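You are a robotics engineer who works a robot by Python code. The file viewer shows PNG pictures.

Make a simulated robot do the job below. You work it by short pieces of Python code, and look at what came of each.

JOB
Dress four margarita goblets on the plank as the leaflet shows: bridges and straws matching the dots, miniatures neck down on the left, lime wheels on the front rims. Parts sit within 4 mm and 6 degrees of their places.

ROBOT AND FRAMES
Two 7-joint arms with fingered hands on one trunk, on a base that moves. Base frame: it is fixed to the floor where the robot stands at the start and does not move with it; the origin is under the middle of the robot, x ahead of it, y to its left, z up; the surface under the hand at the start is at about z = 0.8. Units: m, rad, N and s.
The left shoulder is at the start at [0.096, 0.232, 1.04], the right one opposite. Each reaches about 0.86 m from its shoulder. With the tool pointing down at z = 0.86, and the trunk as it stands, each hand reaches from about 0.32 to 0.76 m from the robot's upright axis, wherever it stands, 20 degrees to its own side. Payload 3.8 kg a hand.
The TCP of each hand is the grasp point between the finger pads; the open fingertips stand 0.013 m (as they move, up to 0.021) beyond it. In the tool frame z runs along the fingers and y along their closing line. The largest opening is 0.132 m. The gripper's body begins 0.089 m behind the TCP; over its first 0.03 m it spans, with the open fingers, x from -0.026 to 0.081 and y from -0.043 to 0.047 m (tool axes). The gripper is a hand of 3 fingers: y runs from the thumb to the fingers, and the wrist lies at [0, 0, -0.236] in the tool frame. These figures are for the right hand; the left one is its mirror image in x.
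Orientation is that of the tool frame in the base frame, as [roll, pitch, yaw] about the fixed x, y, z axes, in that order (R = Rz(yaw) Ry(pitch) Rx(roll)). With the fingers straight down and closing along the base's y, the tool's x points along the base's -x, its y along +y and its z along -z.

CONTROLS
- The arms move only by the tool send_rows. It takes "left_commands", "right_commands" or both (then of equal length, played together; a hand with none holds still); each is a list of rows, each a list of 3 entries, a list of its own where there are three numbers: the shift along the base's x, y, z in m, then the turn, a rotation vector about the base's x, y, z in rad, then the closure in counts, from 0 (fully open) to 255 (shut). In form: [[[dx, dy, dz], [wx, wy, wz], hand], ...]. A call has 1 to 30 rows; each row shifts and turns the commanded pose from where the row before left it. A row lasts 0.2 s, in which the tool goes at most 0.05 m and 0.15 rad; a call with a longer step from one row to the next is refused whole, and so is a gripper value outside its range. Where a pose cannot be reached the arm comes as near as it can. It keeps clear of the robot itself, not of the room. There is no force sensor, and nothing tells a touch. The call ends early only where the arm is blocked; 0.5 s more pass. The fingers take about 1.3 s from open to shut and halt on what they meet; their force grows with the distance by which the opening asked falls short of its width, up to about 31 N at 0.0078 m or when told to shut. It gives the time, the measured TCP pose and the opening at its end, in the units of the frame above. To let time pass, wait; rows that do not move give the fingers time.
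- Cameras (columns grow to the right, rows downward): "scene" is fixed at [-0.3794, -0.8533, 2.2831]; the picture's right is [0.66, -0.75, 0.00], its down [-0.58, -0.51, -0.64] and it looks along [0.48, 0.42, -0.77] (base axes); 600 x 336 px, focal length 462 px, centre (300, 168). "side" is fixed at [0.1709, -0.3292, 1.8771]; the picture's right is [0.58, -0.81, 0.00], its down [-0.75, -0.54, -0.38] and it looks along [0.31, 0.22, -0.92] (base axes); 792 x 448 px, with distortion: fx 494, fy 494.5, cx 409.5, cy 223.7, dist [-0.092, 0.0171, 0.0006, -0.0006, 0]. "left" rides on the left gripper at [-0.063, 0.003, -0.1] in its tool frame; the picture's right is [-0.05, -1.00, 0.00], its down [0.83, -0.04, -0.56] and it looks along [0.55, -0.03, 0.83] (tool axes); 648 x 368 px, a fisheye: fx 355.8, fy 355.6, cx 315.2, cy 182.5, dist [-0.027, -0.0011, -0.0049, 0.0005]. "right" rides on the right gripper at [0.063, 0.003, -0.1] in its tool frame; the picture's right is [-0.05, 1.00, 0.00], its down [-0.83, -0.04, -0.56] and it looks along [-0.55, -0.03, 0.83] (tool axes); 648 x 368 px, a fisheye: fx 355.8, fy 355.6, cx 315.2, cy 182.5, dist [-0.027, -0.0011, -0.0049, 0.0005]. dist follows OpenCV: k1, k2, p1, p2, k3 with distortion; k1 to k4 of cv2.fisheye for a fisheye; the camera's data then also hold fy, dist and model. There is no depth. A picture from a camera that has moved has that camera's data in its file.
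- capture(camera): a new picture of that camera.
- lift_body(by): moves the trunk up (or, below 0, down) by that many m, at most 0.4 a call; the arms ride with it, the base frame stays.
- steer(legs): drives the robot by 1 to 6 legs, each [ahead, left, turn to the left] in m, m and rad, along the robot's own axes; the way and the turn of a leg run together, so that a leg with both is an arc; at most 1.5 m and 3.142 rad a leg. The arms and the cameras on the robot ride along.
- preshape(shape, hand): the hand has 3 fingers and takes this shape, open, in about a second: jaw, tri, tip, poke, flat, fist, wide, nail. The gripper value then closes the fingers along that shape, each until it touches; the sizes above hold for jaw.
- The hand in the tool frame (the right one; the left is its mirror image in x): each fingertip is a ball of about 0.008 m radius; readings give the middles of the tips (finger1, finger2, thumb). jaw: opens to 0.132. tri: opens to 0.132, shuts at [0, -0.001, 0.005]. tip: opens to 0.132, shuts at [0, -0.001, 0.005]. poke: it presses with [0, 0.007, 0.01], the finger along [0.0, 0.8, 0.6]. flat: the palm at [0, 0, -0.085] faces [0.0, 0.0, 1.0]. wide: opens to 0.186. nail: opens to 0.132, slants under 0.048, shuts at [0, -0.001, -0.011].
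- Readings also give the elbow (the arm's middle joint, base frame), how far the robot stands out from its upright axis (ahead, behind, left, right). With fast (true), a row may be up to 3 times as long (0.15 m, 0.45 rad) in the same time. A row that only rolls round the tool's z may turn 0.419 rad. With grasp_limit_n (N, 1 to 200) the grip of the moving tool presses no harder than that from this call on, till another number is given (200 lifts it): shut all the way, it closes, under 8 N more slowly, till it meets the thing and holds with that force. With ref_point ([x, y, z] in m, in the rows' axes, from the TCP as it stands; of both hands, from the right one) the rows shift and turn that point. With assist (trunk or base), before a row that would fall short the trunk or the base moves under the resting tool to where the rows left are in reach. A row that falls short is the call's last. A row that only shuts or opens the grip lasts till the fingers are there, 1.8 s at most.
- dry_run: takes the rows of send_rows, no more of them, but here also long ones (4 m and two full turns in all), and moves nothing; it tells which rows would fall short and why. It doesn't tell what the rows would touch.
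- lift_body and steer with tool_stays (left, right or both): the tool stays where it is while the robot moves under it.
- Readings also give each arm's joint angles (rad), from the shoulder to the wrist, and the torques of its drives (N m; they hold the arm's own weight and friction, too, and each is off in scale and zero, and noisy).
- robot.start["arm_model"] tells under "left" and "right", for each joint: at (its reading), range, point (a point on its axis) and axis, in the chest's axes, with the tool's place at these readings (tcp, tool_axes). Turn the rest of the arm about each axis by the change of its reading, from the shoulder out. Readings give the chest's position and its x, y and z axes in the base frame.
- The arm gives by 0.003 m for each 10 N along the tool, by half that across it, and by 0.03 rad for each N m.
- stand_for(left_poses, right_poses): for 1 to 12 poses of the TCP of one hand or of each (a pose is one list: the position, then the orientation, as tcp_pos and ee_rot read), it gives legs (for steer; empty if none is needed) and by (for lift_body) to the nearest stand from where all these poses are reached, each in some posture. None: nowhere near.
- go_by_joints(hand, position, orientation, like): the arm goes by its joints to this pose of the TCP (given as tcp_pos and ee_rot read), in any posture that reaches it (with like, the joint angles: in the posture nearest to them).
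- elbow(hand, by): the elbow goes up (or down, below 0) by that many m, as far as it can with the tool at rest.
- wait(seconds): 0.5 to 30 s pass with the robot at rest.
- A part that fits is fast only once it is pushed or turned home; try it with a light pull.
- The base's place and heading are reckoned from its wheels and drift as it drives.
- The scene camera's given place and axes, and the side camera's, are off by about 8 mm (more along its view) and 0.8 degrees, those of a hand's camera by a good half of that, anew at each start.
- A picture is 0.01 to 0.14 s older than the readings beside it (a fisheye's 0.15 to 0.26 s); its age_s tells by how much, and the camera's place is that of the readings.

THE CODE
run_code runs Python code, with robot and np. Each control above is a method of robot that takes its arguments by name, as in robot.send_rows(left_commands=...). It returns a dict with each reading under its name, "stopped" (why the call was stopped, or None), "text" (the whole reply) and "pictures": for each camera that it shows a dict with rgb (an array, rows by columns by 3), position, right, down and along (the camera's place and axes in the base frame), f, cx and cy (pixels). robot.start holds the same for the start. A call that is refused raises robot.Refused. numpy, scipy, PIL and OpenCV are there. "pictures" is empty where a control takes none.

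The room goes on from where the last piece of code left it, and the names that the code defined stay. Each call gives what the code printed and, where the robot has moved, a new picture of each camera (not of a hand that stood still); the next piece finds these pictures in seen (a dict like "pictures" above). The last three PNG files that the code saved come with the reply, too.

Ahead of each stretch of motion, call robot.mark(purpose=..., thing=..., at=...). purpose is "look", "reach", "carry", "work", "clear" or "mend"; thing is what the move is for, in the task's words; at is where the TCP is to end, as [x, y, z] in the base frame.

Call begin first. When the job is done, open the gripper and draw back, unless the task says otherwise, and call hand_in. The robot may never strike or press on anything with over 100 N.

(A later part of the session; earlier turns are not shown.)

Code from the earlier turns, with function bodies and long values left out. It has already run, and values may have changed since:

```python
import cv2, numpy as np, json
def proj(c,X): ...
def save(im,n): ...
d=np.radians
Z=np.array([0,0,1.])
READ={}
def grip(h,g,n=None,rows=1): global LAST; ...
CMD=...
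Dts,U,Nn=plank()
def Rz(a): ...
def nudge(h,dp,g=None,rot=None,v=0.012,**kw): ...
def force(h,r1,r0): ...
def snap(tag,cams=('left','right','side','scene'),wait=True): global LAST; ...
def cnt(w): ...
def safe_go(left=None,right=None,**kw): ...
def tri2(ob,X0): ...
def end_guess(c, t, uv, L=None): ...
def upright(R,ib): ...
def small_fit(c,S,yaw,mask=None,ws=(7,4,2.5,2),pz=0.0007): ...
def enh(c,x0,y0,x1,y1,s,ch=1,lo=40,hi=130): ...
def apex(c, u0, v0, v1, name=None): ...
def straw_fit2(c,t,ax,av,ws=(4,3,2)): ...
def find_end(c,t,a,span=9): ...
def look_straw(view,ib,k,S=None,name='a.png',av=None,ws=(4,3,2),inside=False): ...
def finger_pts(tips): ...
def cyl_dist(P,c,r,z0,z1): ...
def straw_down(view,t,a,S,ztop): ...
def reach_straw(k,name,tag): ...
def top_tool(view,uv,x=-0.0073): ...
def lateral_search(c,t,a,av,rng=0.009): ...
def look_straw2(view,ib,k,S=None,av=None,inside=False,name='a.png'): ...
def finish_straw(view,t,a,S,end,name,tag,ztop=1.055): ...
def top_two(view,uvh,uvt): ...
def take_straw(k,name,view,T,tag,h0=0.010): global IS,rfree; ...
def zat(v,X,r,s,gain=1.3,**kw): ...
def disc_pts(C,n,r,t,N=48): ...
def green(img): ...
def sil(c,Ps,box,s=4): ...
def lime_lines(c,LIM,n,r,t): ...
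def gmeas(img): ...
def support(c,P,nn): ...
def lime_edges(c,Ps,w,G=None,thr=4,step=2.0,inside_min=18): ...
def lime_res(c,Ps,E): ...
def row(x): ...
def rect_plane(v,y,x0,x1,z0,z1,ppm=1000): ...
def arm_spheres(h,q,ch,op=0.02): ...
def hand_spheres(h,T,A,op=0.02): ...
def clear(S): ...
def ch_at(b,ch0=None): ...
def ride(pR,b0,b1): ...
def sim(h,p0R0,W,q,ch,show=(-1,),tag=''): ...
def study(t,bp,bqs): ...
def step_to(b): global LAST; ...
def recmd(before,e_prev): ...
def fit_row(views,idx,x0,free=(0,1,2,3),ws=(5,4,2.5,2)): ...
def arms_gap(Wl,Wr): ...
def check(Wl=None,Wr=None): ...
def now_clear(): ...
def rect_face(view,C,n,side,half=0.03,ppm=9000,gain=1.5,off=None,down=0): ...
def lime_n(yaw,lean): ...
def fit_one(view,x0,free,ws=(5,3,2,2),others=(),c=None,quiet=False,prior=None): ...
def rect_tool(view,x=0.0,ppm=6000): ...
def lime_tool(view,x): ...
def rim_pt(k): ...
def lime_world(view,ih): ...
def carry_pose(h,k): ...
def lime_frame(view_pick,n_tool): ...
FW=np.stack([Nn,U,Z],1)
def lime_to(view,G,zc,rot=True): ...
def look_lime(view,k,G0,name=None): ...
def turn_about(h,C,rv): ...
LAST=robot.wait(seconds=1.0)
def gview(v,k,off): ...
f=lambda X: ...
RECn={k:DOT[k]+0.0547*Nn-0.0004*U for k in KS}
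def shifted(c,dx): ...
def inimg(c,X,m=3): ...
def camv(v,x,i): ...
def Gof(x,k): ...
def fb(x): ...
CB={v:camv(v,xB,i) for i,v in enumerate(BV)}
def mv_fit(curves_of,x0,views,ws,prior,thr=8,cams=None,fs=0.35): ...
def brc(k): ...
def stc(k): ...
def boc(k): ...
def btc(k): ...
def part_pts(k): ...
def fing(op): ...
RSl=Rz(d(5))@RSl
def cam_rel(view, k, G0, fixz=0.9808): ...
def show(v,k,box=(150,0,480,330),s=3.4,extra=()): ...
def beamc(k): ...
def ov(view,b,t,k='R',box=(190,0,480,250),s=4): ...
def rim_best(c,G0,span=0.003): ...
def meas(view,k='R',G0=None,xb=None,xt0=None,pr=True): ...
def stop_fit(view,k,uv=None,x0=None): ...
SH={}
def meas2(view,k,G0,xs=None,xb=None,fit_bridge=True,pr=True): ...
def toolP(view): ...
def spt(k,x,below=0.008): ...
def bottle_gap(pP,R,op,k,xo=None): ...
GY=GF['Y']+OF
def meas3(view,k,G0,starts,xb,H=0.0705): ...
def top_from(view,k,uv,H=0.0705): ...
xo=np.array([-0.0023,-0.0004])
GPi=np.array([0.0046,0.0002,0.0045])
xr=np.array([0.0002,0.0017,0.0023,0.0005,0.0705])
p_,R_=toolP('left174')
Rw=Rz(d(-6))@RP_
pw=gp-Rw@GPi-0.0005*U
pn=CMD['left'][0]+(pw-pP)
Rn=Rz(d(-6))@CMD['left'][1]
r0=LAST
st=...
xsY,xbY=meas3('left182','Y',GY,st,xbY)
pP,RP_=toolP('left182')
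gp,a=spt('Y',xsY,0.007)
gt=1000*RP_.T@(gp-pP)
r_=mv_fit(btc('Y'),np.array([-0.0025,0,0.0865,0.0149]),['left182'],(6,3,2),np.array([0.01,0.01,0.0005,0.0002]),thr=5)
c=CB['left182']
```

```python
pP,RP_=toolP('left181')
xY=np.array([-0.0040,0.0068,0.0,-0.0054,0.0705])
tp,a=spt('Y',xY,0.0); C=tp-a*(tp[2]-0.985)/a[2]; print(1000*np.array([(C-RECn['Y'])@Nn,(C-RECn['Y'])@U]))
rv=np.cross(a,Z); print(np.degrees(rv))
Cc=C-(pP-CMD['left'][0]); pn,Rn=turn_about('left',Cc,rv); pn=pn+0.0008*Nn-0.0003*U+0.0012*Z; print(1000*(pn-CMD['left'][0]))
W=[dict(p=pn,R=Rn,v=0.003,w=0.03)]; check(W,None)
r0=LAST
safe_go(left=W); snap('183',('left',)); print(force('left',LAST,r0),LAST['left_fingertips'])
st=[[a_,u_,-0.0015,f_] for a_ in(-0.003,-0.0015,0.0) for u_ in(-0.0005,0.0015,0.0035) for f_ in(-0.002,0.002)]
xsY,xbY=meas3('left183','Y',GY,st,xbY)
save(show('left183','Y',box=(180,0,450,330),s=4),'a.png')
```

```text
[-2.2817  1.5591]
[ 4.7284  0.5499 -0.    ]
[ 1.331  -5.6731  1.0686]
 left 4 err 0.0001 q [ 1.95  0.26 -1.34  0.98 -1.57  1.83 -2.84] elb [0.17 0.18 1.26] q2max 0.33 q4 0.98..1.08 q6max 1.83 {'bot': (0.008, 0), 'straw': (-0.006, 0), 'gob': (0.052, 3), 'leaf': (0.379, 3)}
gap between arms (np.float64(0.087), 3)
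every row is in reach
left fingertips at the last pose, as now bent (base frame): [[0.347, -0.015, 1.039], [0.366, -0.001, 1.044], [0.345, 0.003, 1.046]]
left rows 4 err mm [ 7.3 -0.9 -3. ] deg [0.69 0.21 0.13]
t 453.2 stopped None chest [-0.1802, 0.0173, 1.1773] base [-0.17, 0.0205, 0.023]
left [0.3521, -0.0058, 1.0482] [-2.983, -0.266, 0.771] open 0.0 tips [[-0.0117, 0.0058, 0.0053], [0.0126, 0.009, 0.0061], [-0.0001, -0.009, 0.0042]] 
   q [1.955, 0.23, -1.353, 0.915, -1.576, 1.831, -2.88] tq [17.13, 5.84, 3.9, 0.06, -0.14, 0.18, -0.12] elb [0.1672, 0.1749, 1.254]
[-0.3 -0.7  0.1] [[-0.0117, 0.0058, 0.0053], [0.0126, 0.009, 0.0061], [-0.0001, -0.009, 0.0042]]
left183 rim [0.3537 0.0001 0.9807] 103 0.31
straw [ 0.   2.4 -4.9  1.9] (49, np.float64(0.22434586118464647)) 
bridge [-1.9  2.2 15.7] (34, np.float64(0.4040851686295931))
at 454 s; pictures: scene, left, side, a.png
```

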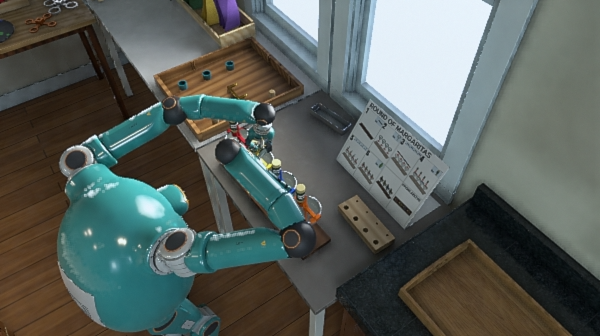

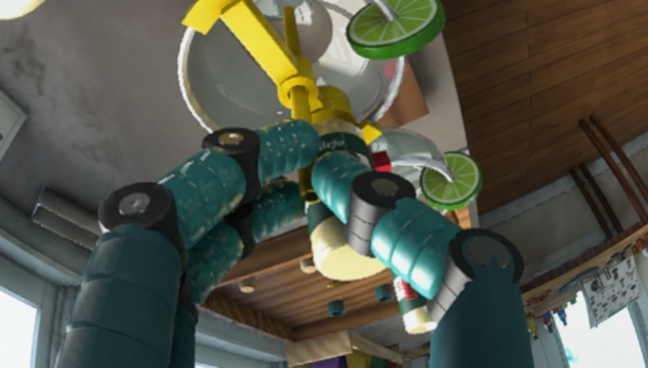

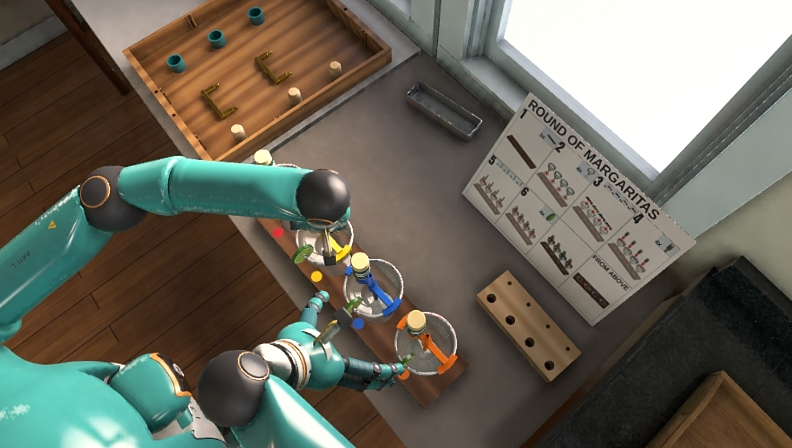

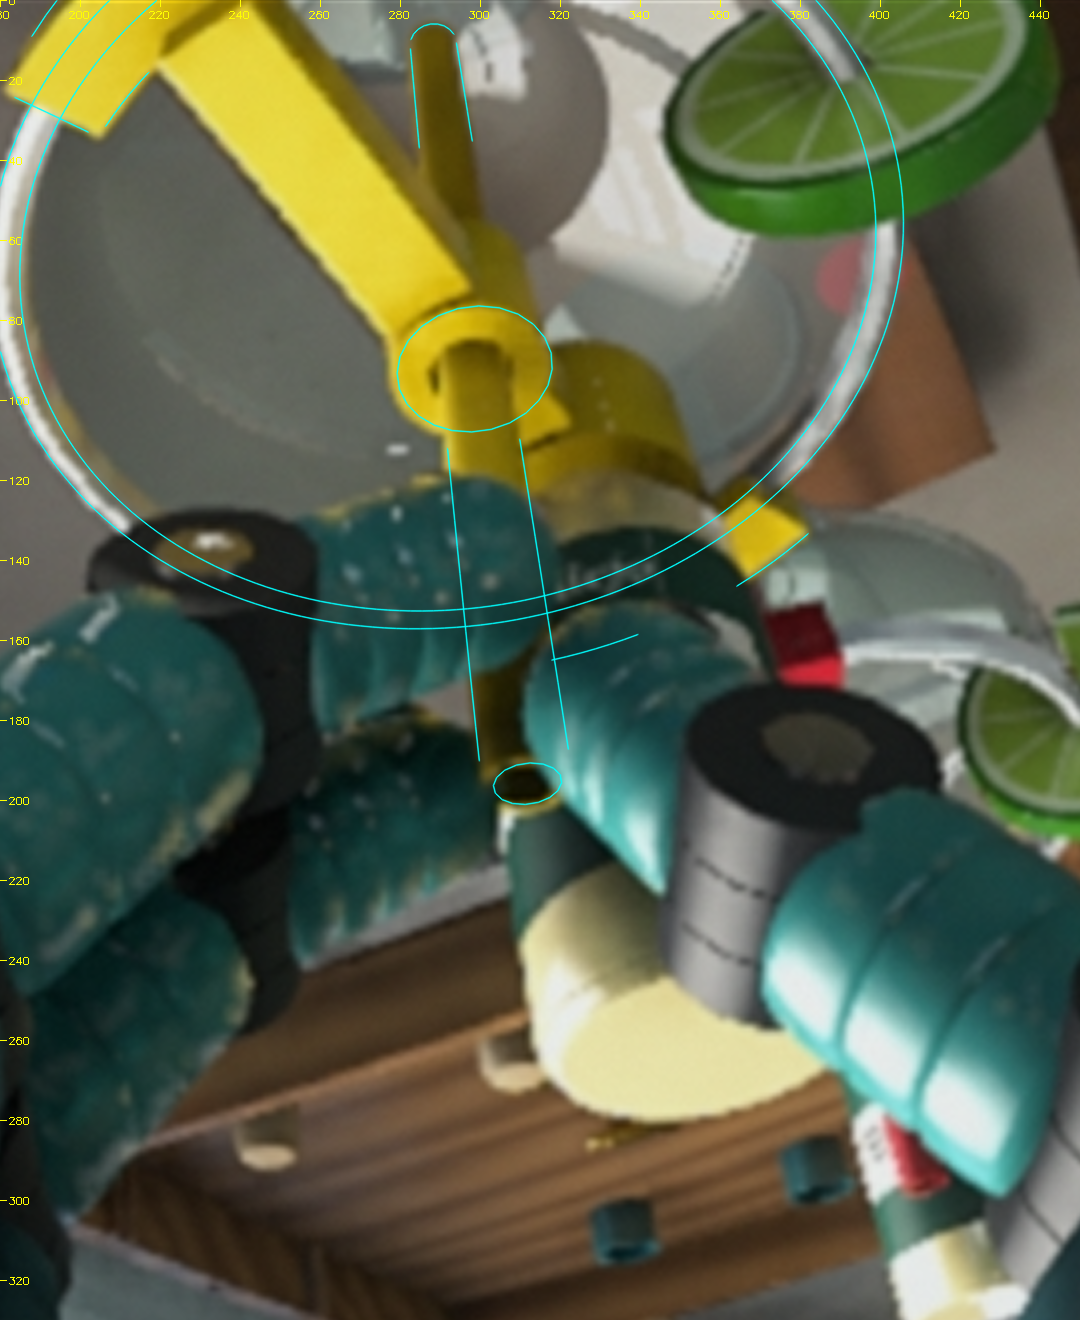

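```python
pP,RP_=toolP('left183')
C=RECn['Y']-0.0019*Nn+0.0015*U; C[2]=0.985
a=Z+np.tan(d(2.2))*Nn; a/=np.linalg.norm(a); rv=np.cross(a,Z); print(np.degrees(rv))
Cc=C-(pP-CMD['left'][0]); pn,Rn=turn_about('left',Cc,rv); pn=pn+0.0008*Nn+0.0008*Z; print(1000*FW.T@(pn-CMD['left'][0]) if abs(FW[:,0]@Nn-1)<1e-3 else 1000*FW@(pn-CMD['left'][0]))
r0=LAST
safe_go(left=[dict(p=pn,R=Rn,v=0.003,w=0.02)]); snap('184',('left',)); print(force('left',LAST,r0),LAST['left_fingertips'])
st=[[a_,u_,f_,0.0015] for a_ in(-0.003,-0.0015,0.0) for u_ in(0.001,0.0035) for f_ in(-0.004,-0.001,0.002)]
xsY,xbY=meas3('left184','Y',GY,st,np.array([-0.0018,0.002,-0.005]))
save(show('left184','Y',box=(180,0,450,330),s=4),'a.png')
```

```text
[-0.4392 -2.1552  0.    ]
[-1.6748  0.      0.7193]
left rows 3 err mm [ 5.7 -0.9 -2.5] deg [0.59 0.16 0.06]
t 454.7 stopped None chest [-0.1802, 0.0173, 1.1773] base [-0.17, 0.0205, 0.023]
left [0.3488, -0.0055, 1.0495] [-3.018, -0.287, 0.779] open 0.0 tips [[-0.0117, 0.0058, 0.0053], [0.0126, 0.009, 0.0061], [-0.0001, -0.009, 0.0042]] 
   q [1.951, 0.265, -1.353, 1.004, -1.59, 1.81, -2.822] tq [16.09, 6.29, 3.96, -0.12, -0.14, 0.17, -0.07] elb [0.1664, 0.184, 1.2604]
[-0.1  0.6 -0.1] [[-0.0117, 0.0058, 0.0053], [0.0126, 0.009, 0.0061], [-0.0001, -0.009, 0.0042]]
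left184 rim [ 0.3542 -0.0004  0.9802] 106 0.28
straw [-1.7  3.6 -2.4  2.3] (49, np.float64(0.19953744105518675)) 
bridge [-2.   2.2 16.1] (38, np.float64(0.2427149312112161))
at 455 s; pictures: scene, side, a.png
```

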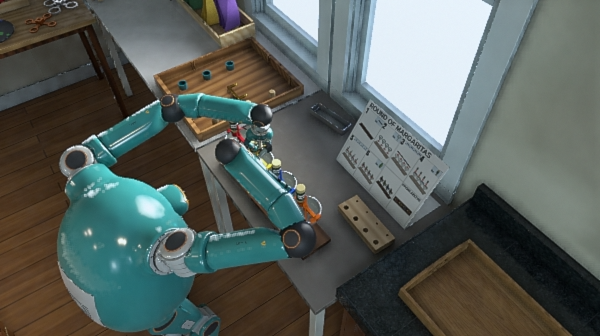

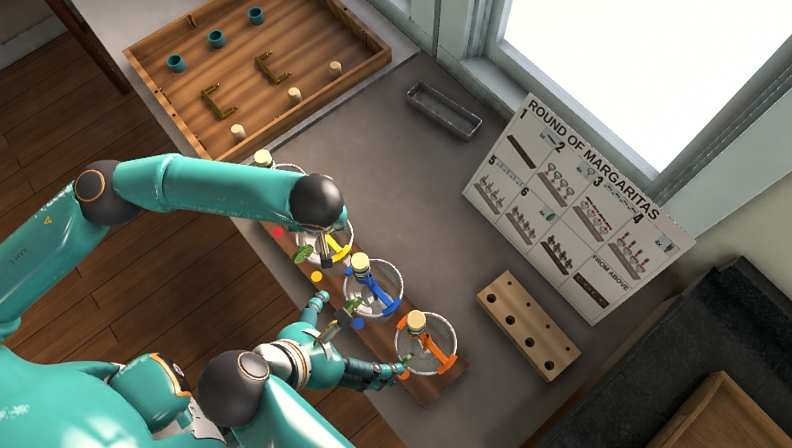

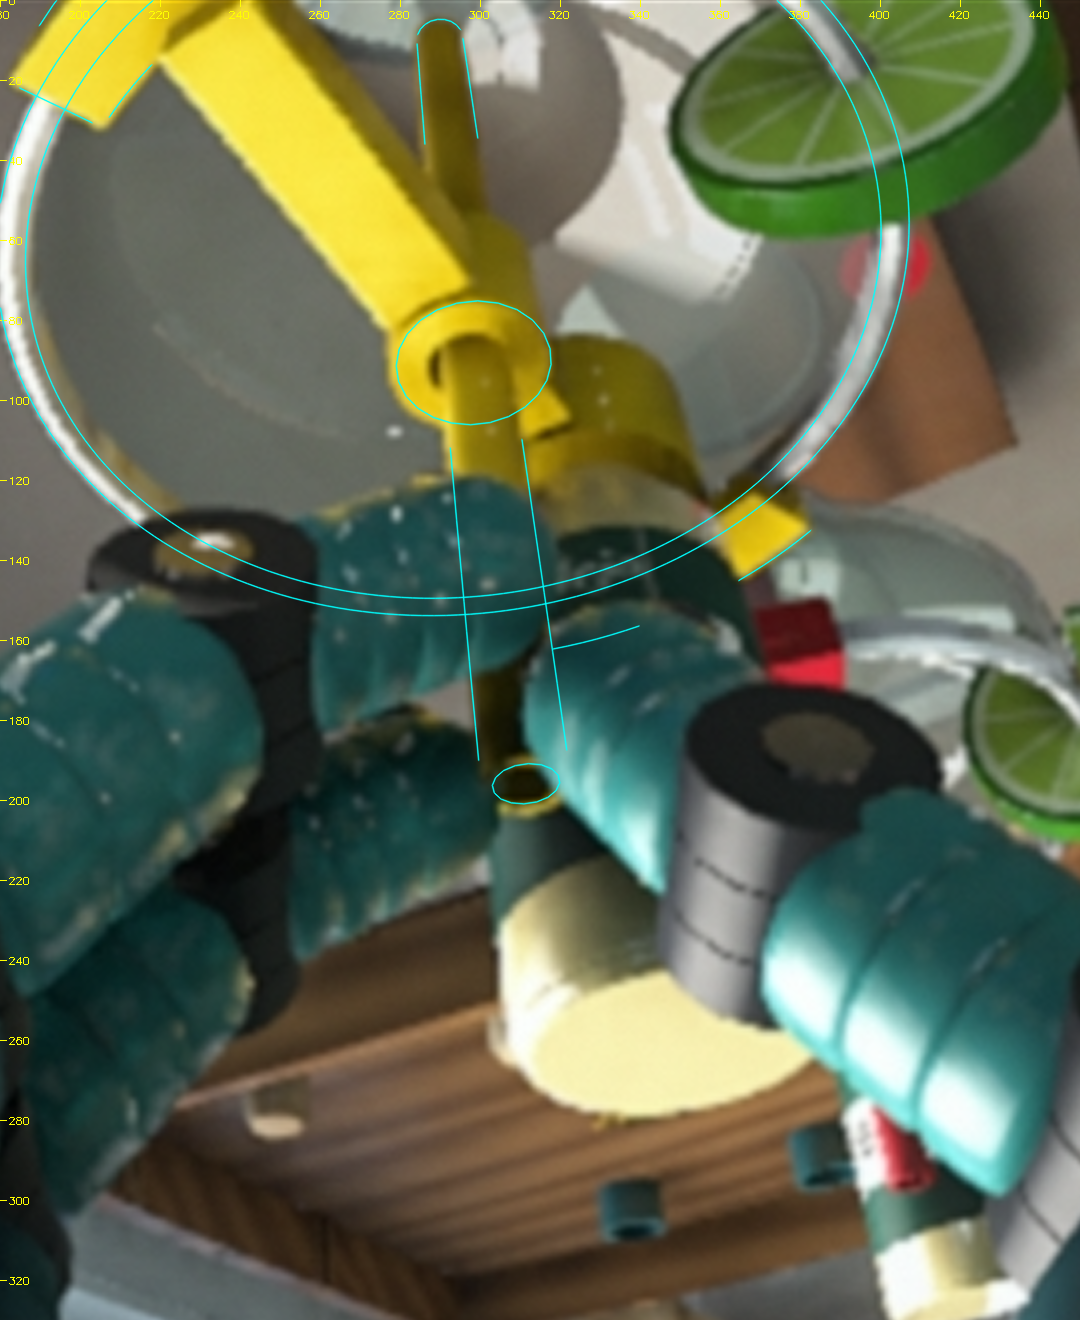

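```python
pP,RP_=toolP('left184')
C=RECn['Y']-0.0026*Nn+0.0016*U; C[2]=1.045
a=Z+np.tan(d(0.7))*Nn-np.tan(d(0.45))*U; a/=np.linalg.norm(a); rv=np.cross(a,Z); print(np.degrees(rv))
Cc=C-(pP-CMD['left'][0]); pn,Rn=turn_about('left',Cc,rv); pn=pn+0.0005*Nn-0.0003*U-0.0008*Z
r0=LAST
safe_go(left=[dict(p=pn,R=Rn,v=0.002,w=0.008)]); snap('185',('left',)); print(force('left',LAST,r0),LAST['left_fingertips'])
st=[[a_,u_,f_,0.001] for a_ in(-0.003,-0.0015,0.0) for u_ in(0.001,0.0035) for f_ in(-0.003,-0.001,0.001)]
xsY,xbY=meas3('left185','Y',GY,st,np.array([-0.0018,0.002,-0.005]))
save(show('left185','Y',box=(180,0,450,330),s=4),'a.png')
```

```text
[-0.5807 -0.596   0.    ]
left rows 3 err mm [ 6.9  1.  -2.9] deg [0.7  0.45 0.08]
t 455.9 stopped None chest [-0.1802, 0.0174, 1.1773] base [-0.17, 0.0205, 0.023]
left [0.3504, -0.0039, 1.0483] [-3.028, -0.285, 0.782] open 0.0 tips [[-0.0117, 0.0058, 0.0053], [0.0126, 0.009, 0.0061], [-0.0001, -0.009, 0.0042]] 
   q [1.948, 0.272, -1.351, 1.016, -1.592, 1.803, -2.817] tq [16.11, 5.81, 3.95, -0.44, -0.13, 0.16, -0.11] elb [0.1681, 0.1854, 1.2579]
[ 0.  -0.1 -0.1] [[-0.0117, 0.0058, 0.0053], [0.0126, 0.009, 0.0061], [-0.0001, -0.009, 0.0042]]
left185 rim [ 0.3536 -0.0013  0.9803] 98 0.23
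straw [-1.5  3.3 -1.3  1.6] (47, np.float64(0.1907299922004275)) 
bridge [-1.9  2.3 18.2] (33, np.float64(0.22165181098304546))
at 456 s; pictures: scene, side, a.png
```

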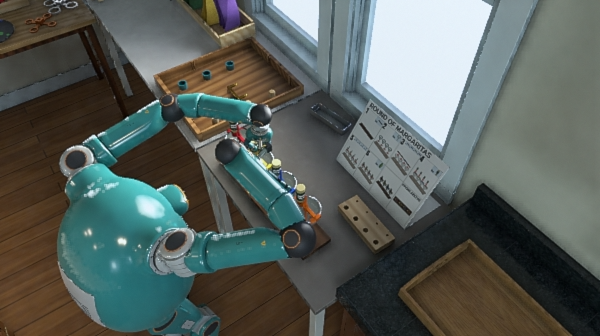

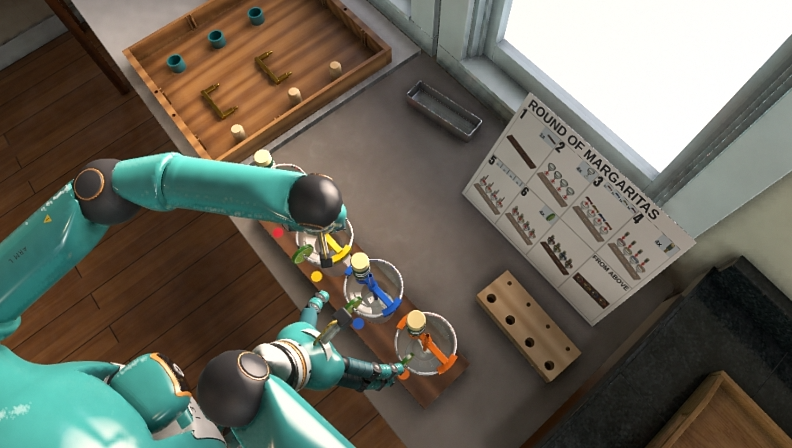

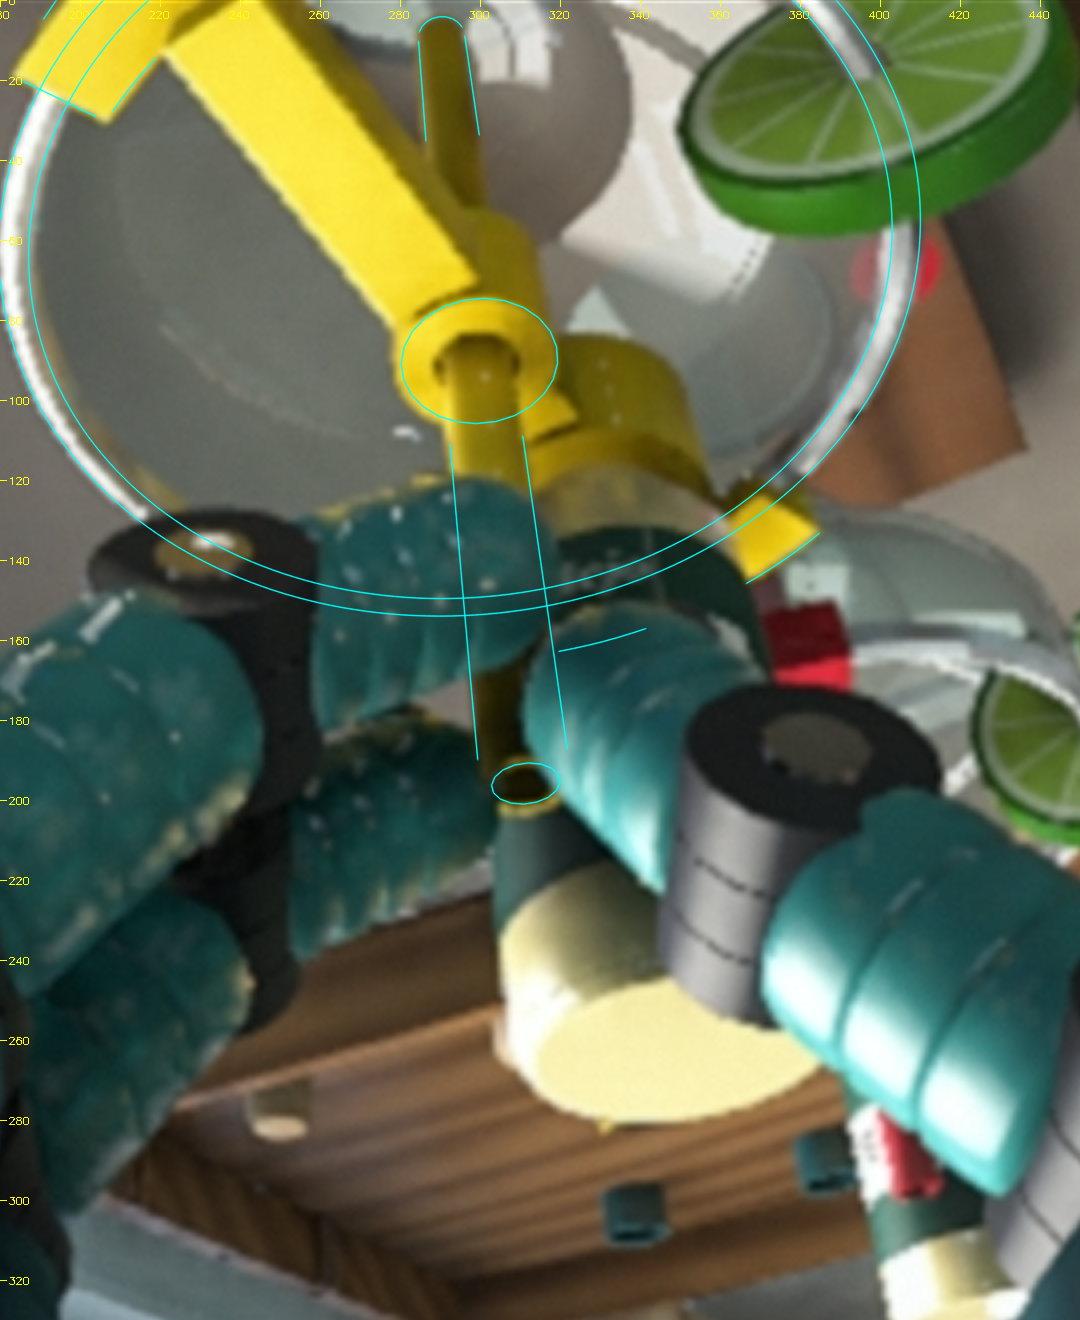

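```python
robot.mark(purpose='clear',thing='yellow straw',at=list(np.array(LAST['left_tcp_pos'])+0.05*Z))
grip('left',cnt(0.02)); snap('186',('left',))
st=[[a_,u_,f_,0.001] for a_ in(-0.003,-0.0015,0.0) for u_ in(-0.001,0.001,0.0035) for f_ in(-0.003,-0.001,0.001)]
xsY,xbY=meas3('left186','Y',GY,st,np.array([-0.0018,0.002,-0.005]))
r_=mv_fit(btc('Y'),np.array([-0.0025,0,0.0865,0.0149]),['left186'],(6,3,2),np.array([0.01,0.01,0.0005,0.0002]),thr=5); print(np.round(1000*r_[0],1),r_[1:])
c=CB['left186']; save(show('left186','Y',box=(180,0,450,330),s=4,extra=[proj(c,q[0]) for q in btc('Y')(c,r_[0])]),'a.png')
```

```text
t 457.6 stopped None chest [-0.1802, 0.0174, 1.1773] base [-0.17, 0.0205, 0.023]
left [0.3503, -0.0038, 1.048] [-3.028, -0.285, 0.782] open 0.0198 tips [[-0.0113, 0.0185, 0.005], [0.0128, 0.0179, 0.0053], [-0.0004, -0.0187, 0.0039]] 
   q [1.948, 0.274, -1.351, 1.016, -1.592, 1.801, -2.817] tq [16.57, 6.19, 4.47, -0.43, -0.1, 0.15, -0.09] elb [0.1686, 0.1839, 1.2579]
left186 rim [ 0.3538 -0.0013  0.9802] 103 0.28
straw [-1.   1.6 -3.4  0.7] (66, np.float64(0.3137418498394879)) 
bridge [-1.1  2.9  1.4] (42, np.float64(0.33099785823861705))
[-2.3 -0.1 86.5 15.1] (41, np.float64(0.37194985625005533))
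at 458 s; pictures: scene, left, side, a.png
```

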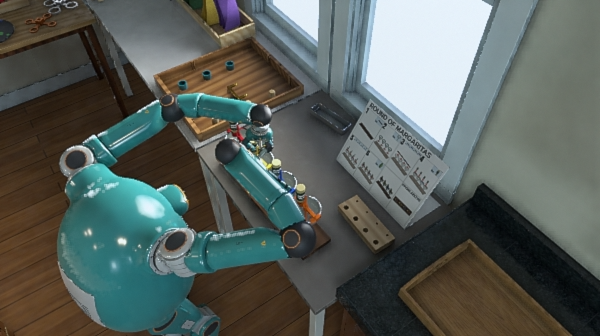

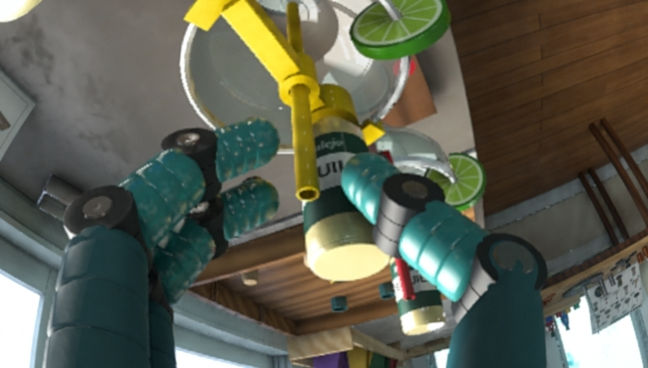

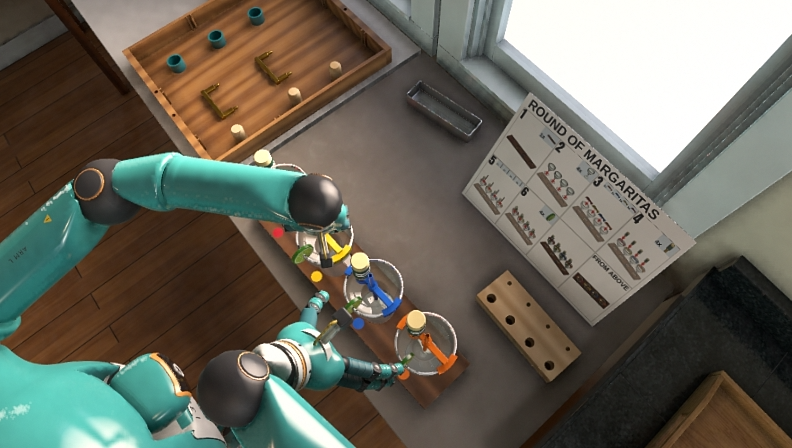

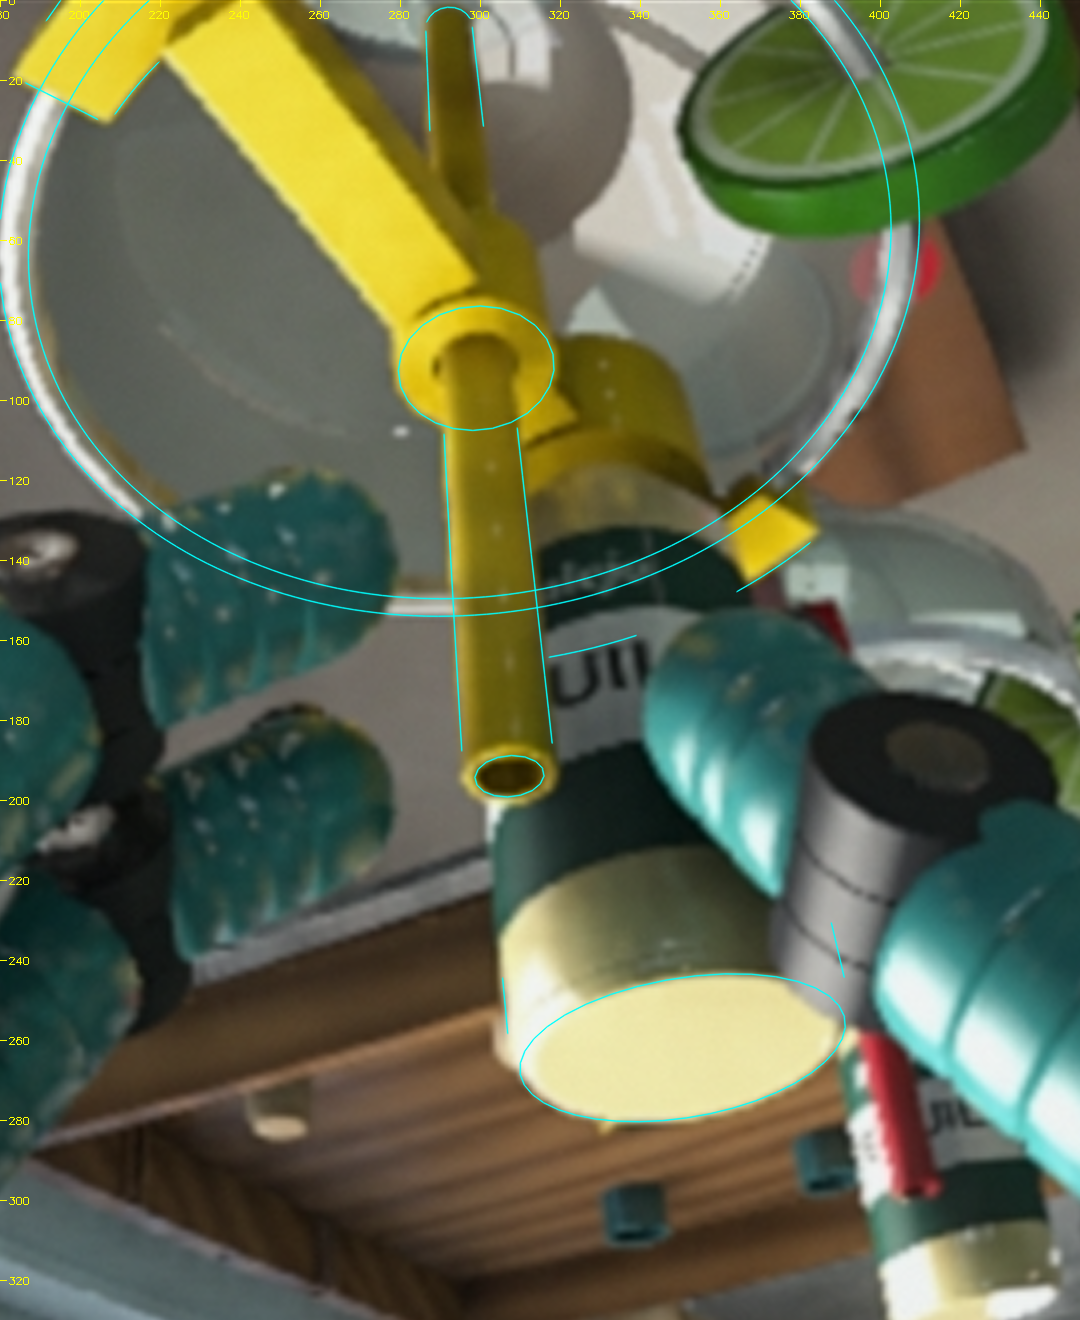

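```python
p=CMD['left'][0]
W=[dict(p=p+0.022*Z-0.003*U,v=0.015,b=0.008),dict(p=p+0.06*Z-0.004*U,R=RSl,v=0.02)]
safe_go(left=W); snap('187',('left','side'))
st=[[a_,u_,f_,0.001] for a_ in(-0.002,0.0) for u_ in(0.001,) for f_ in(-0.003,-0.001)]
xsY,xbY=meas3('left187','Y',GY,st,np.array([-0.0018,0.002,-0.005]))
r_=mv_fit(btc('Y'),np.array([-0.0025,0,0.0865,0.0149]),['left187'],(6,3,2),np.array([0.01,0.01,0.0005,0.0002]),thr=5); print(np.round(1000*r_[0],1),r_[1:])
c=CB['left187']; save(show('left187','Y',box=(180,0,450,330),s=4,extra=[proj(c,q[0]) for q in btc('Y')(c,r_[0])]),'a.png')
```

```text
left rows 5 err mm [ 7.2  2.5 -2.5] deg [0.45 0.24 0.08]
t 459.7 stopped None chest [-0.1805, 0.0172, 1.178] base [-0.17, 0.0205, 0.023]
left [0.3499, -0.0063, 1.1087] [-3.108, -0.152, 0.902] open 0.0199 tips [[-0.0113, 0.0185, 0.005], [0.0128, 0.0179, 0.0053], [-0.0004, -0.0187, 0.0039]] 
   q [2.025, 0.342, -1.306, 0.962, -1.442, 1.798, -2.782] tq [16.46, 5.76, 3.45, -0.58, 0.0, 0.13, -0.14] elb [0.162, 0.1994, 1.2945]
left187 rim [ 0.3543 -0.0002  0.9804] 187 0.4
straw [-0.9  1.6 -3.6  0.4] (68, np.float64(0.310313970575491)) 
bridge [-1.3  1.5  5.1] (25, np.float64(0.21948121457848463))
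[-2.  -0.5 86.5 14.9] (37, np.float64(0.23040299334071923))
at 460 s; pictures: scene, left, side, a.png
```

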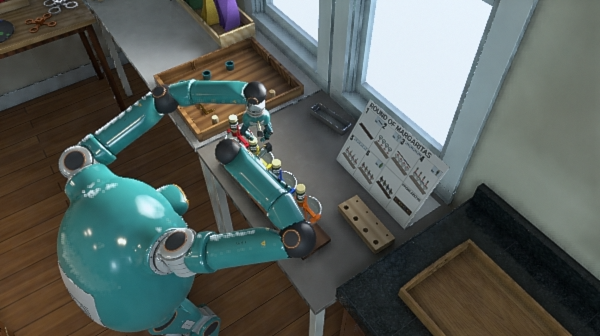

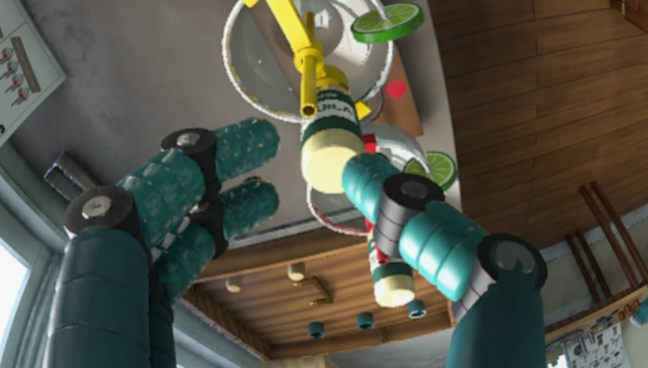

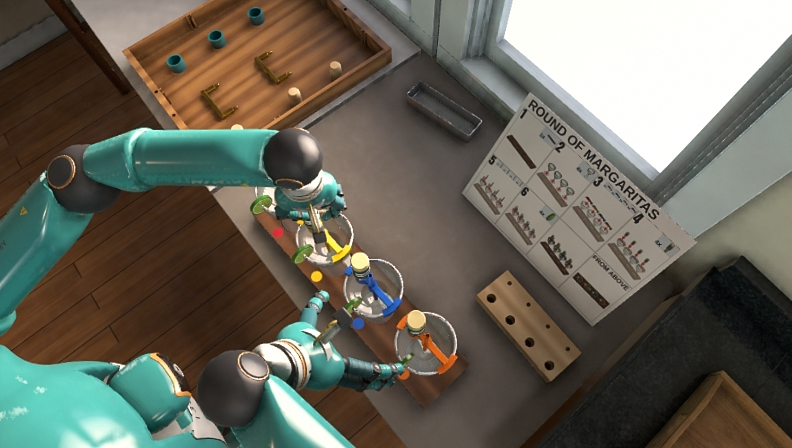

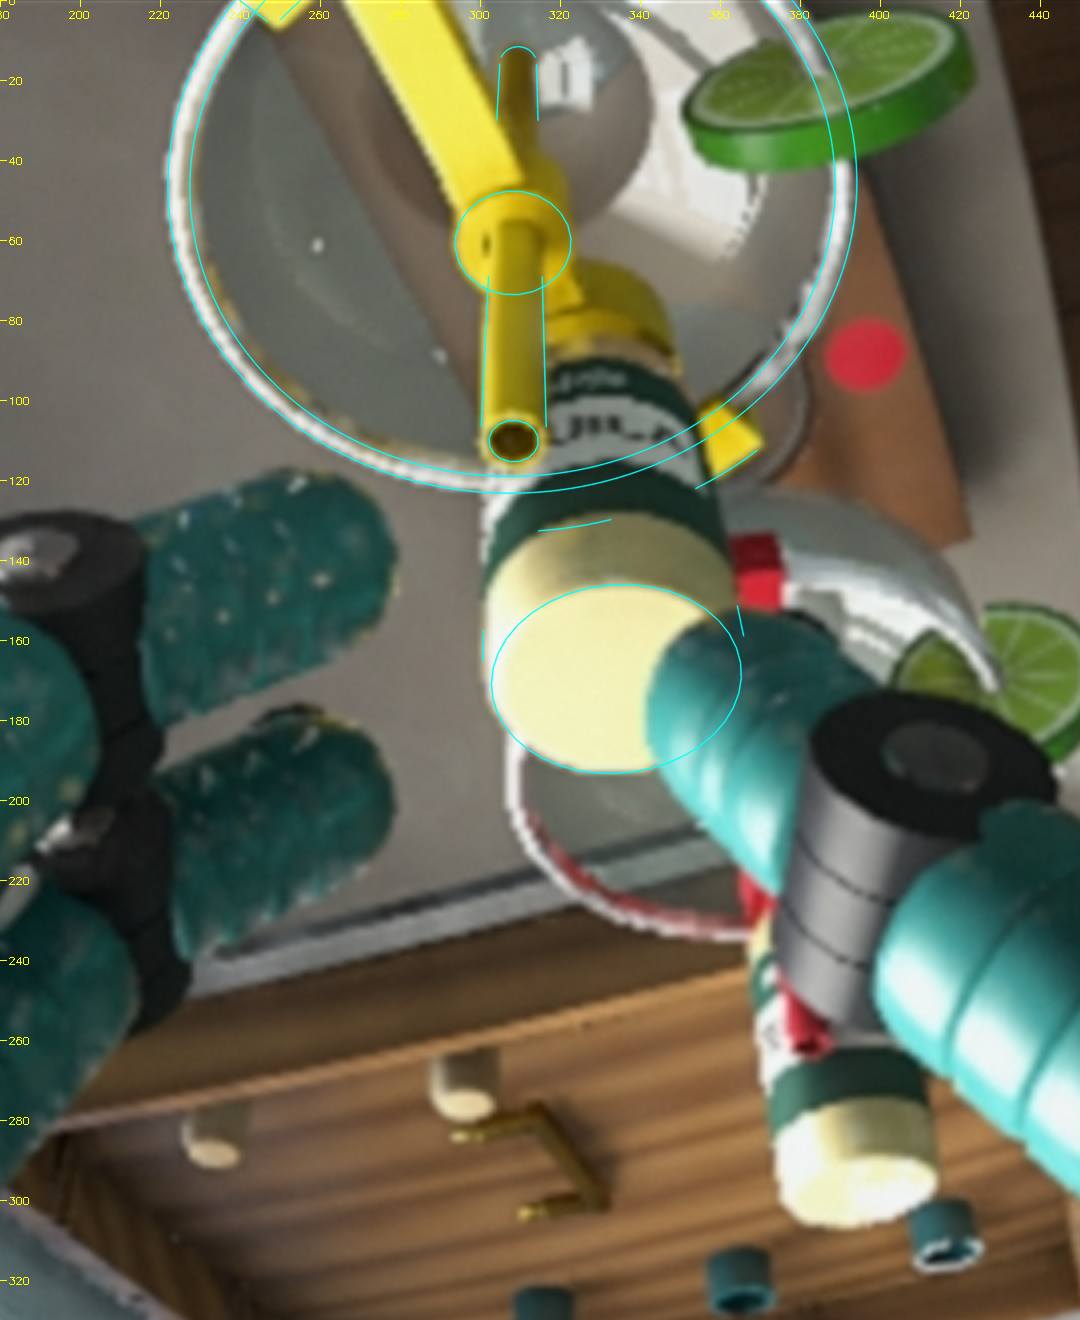

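```python
pP,RP_=toolP('left187'); gp,a=spt('Y',xsY,0.007)
FT=np.array([0.0122,0.0180,0.0052])
pw=gp+(0.01185+0.0035)*Nn+0.0008*U-RP_@FT
print([bottle_gap(pw+s*Nn,RP_,0.02,'Y',np.array([-0.002,-0.0003]))[2] for s in(0,-0.006)])
pn=CMD['left'][0]+(pw-pP); print(1000*(pw-pP))
robot.mark(purpose='mend',thing='yellow straw',at=list(pw-SH['left187']))
r0=LAST
safe_go(left=[dict(p=pn+0.035*Z+0.001*Nn-0.001*U,v=0.02,b=0.008),dict(p=pn+0.012*Z,v=0.016,b=0.004),dict(p=pn,v=0.008)]); snap('188',('left',)); print(force('left',LAST,r0))
xsY,xbY=meas3('left188','Y',GY,[xsY],xbY)
pP,RP_=toolP('left188'); gp,a=spt('Y',xsY,0.007); fw=pP+RP_@FT-gp; print('finger from straw (Nn,U,z)',np.round(1000*np.array([fw@Nn,fw@U,fw[2]]),1),LAST['left_fingertips'])
save(show('left188','Y',box=(180,0,450,330),s=4),'a.png')
```

```text
[[np.float64(24.0), np.float64(7.1), np.float64(6.4)], [np.float64(23.7), np.float64(4.4), np.float64(11.0)]]
[ -1.9312   6.3623 -60.678 ]
left rows 6 err mm [ 7.5  1.2 -4.4] deg [ 0.53  0.25 -0.02]
t 461.7 stopped None chest [-0.1805, 0.0172, 1.178] base [-0.17, 0.0205, 0.023]
left [0.3483, -0.0013, 1.0461] [-3.107, -0.153, 0.9] open 0.0199 tips [[-0.0113, 0.0185, 0.005], [0.0128, 0.0179, 0.0053], [-0.0004, -0.0187, 0.0039]] 
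   q [1.923, 0.37, -1.342, 1.094, -1.487, 1.707, -2.709] tq [16.41, 5.53, 4.25, 0.19, -0.1, 0.09, -0.11] elb [0.1722, 0.2169, 1.2622]
[-0.1  0.1 -0.7]
left188 rim [ 0.3541 -0.0007  0.9796] 128 0.23
straw [-0.9  1.7 -3.6  0.7] (70, np.float64(0.29289410008983385)) 
bridge [-1.8  2.5 10.6] (39, np.float64(0.3856642250854534))
finger from straw (Nn,U,z) [15.  -0.2 -0.8] [[-0.0113, 0.0185, 0.005], [0.0128, 0.0179, 0.0053], [-0.0004, -0.0187, 0.0039]]
at 462 s; pictures: scene, left, side, a.png
```

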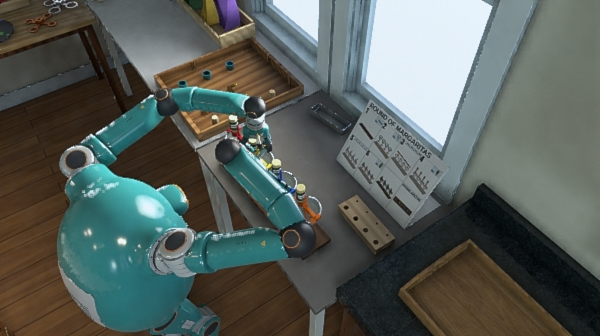

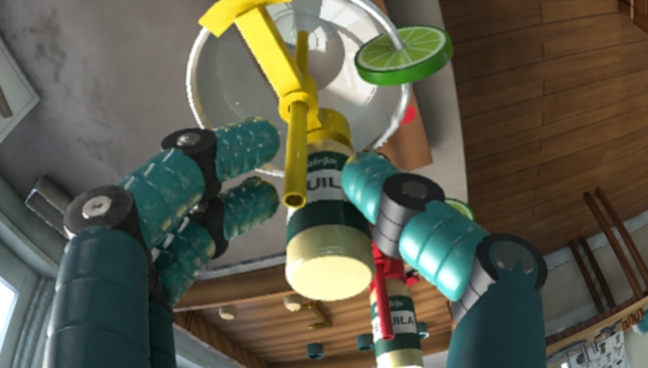

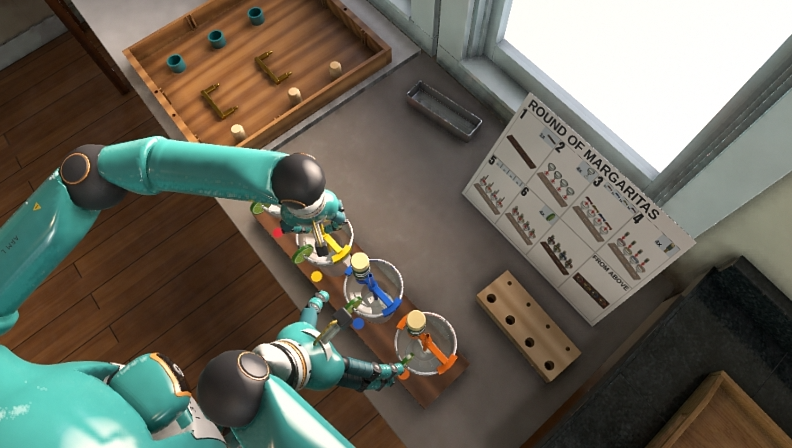

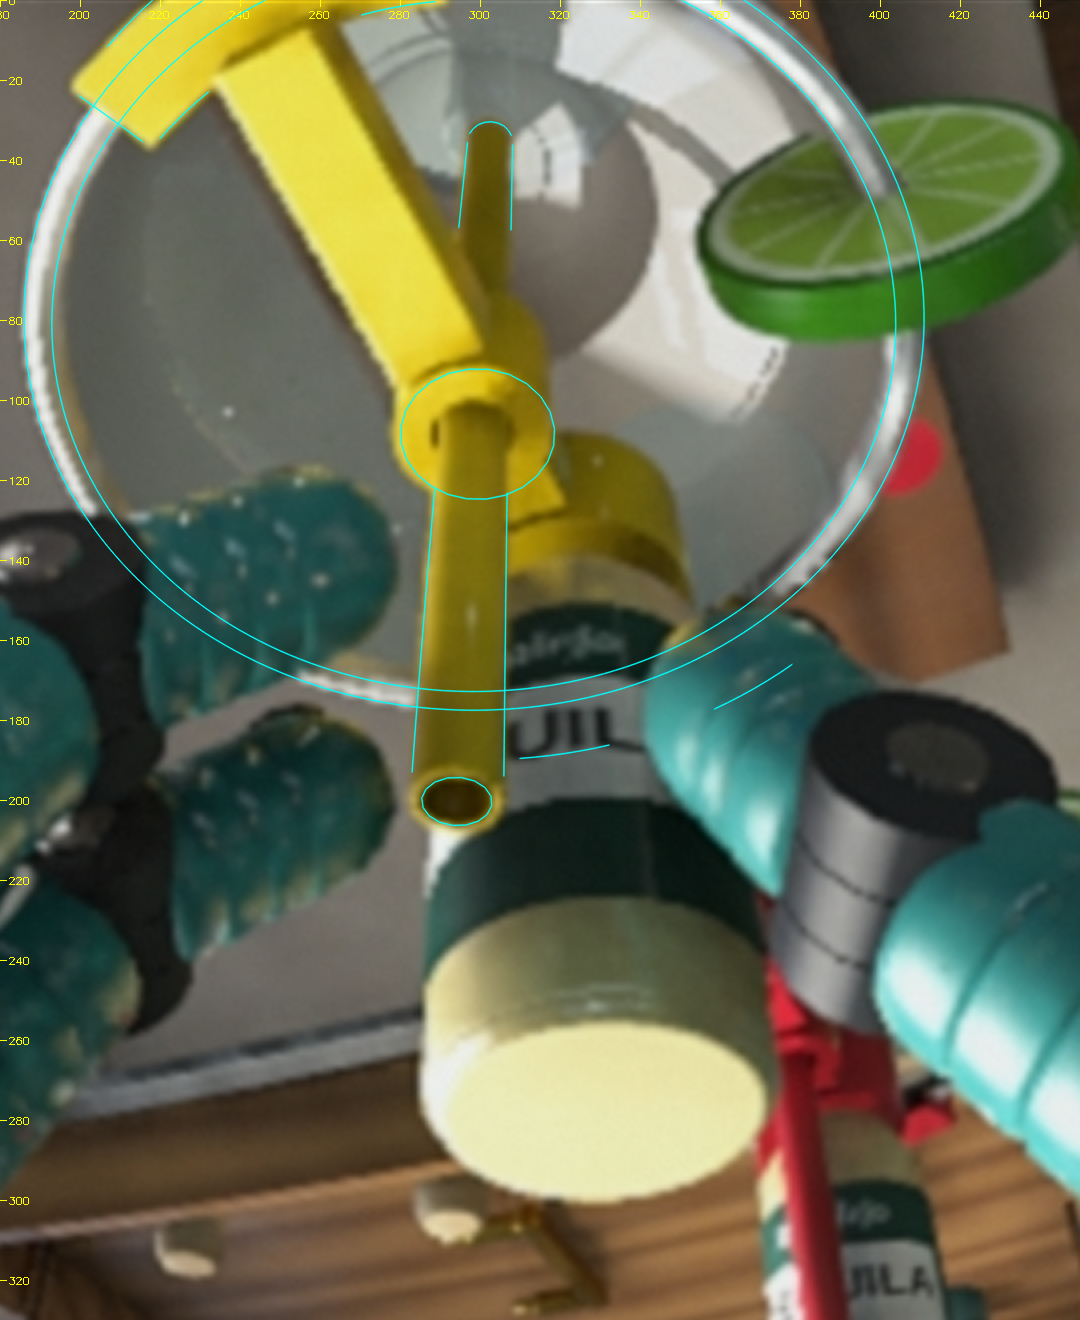

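```python
r0=LAST
nudge('left',-0.0045*Nn+0.0004*U,v=0.002); snap('189',('left',)); print(force('left',LAST,r0))
st=[[a_,0.0015,f_,0.001] for a_ in(-0.004,-0.0025,-0.001) for f_ in(-0.003,-0.001,0.001)]
xsY,xbY=meas3('left189','Y',GY,st,np.array([-0.0018,0.002,-0.005]))
pP,RP_=toolP('left189'); gp,a=spt('Y',xsY,0.007); fw=pP+RP_@FT-gp; print('finger from straw (Nn,U,z)',np.round(1000*np.array([fw@Nn,fw@U,fw[2]]),1),LAST['left_fingertips'])
save(show('left189','Y',box=(180,0,450,330),s=4),'a.png')
```

```text
left rows 4 err mm [ 6.3  0.7 -2.7] deg [0.53 0.25 0.09]
t 463.2 stopped None chest [-0.1806, 0.0172, 1.178] base [-0.17, 0.0205, 0.023]
left [0.3428, -0.0005, 1.0478] [-3.107, -0.153, 0.902] open 0.0199 tips [[-0.0113, 0.0185, 0.005], [0.0128, 0.0179, 0.0053], [-0.0004, -0.0187, 0.0039]] 
   q [1.922, 0.382, -1.34, 1.124, -1.484, 1.709, -2.693] tq [15.86, 5.25, 4.2, -0.64, -0.12, 0.09, -0.15] elb [0.1722, 0.2238, 1.2626]
[-0.3  0.3 -0.1]
left189 rim [ 0.3547 -0.0001  0.98  ] 126 0.27
straw [-2.9  2.1 -1.7 -0.1] (63, np.float64(0.22321296107777974)) 
bridge [-1.1  2.6 -0.7] (46, np.float64(0.3030002413824633))
finger from straw (Nn,U,z) [12.8 -0.  -0.3] [[-0.0113, 0.0185, 0.005], [0.0128, 0.0179, 0.0053], [-0.0004, -0.0187, 0.0039]]
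at 464 s; pictures: scene, left, side, a.png
```

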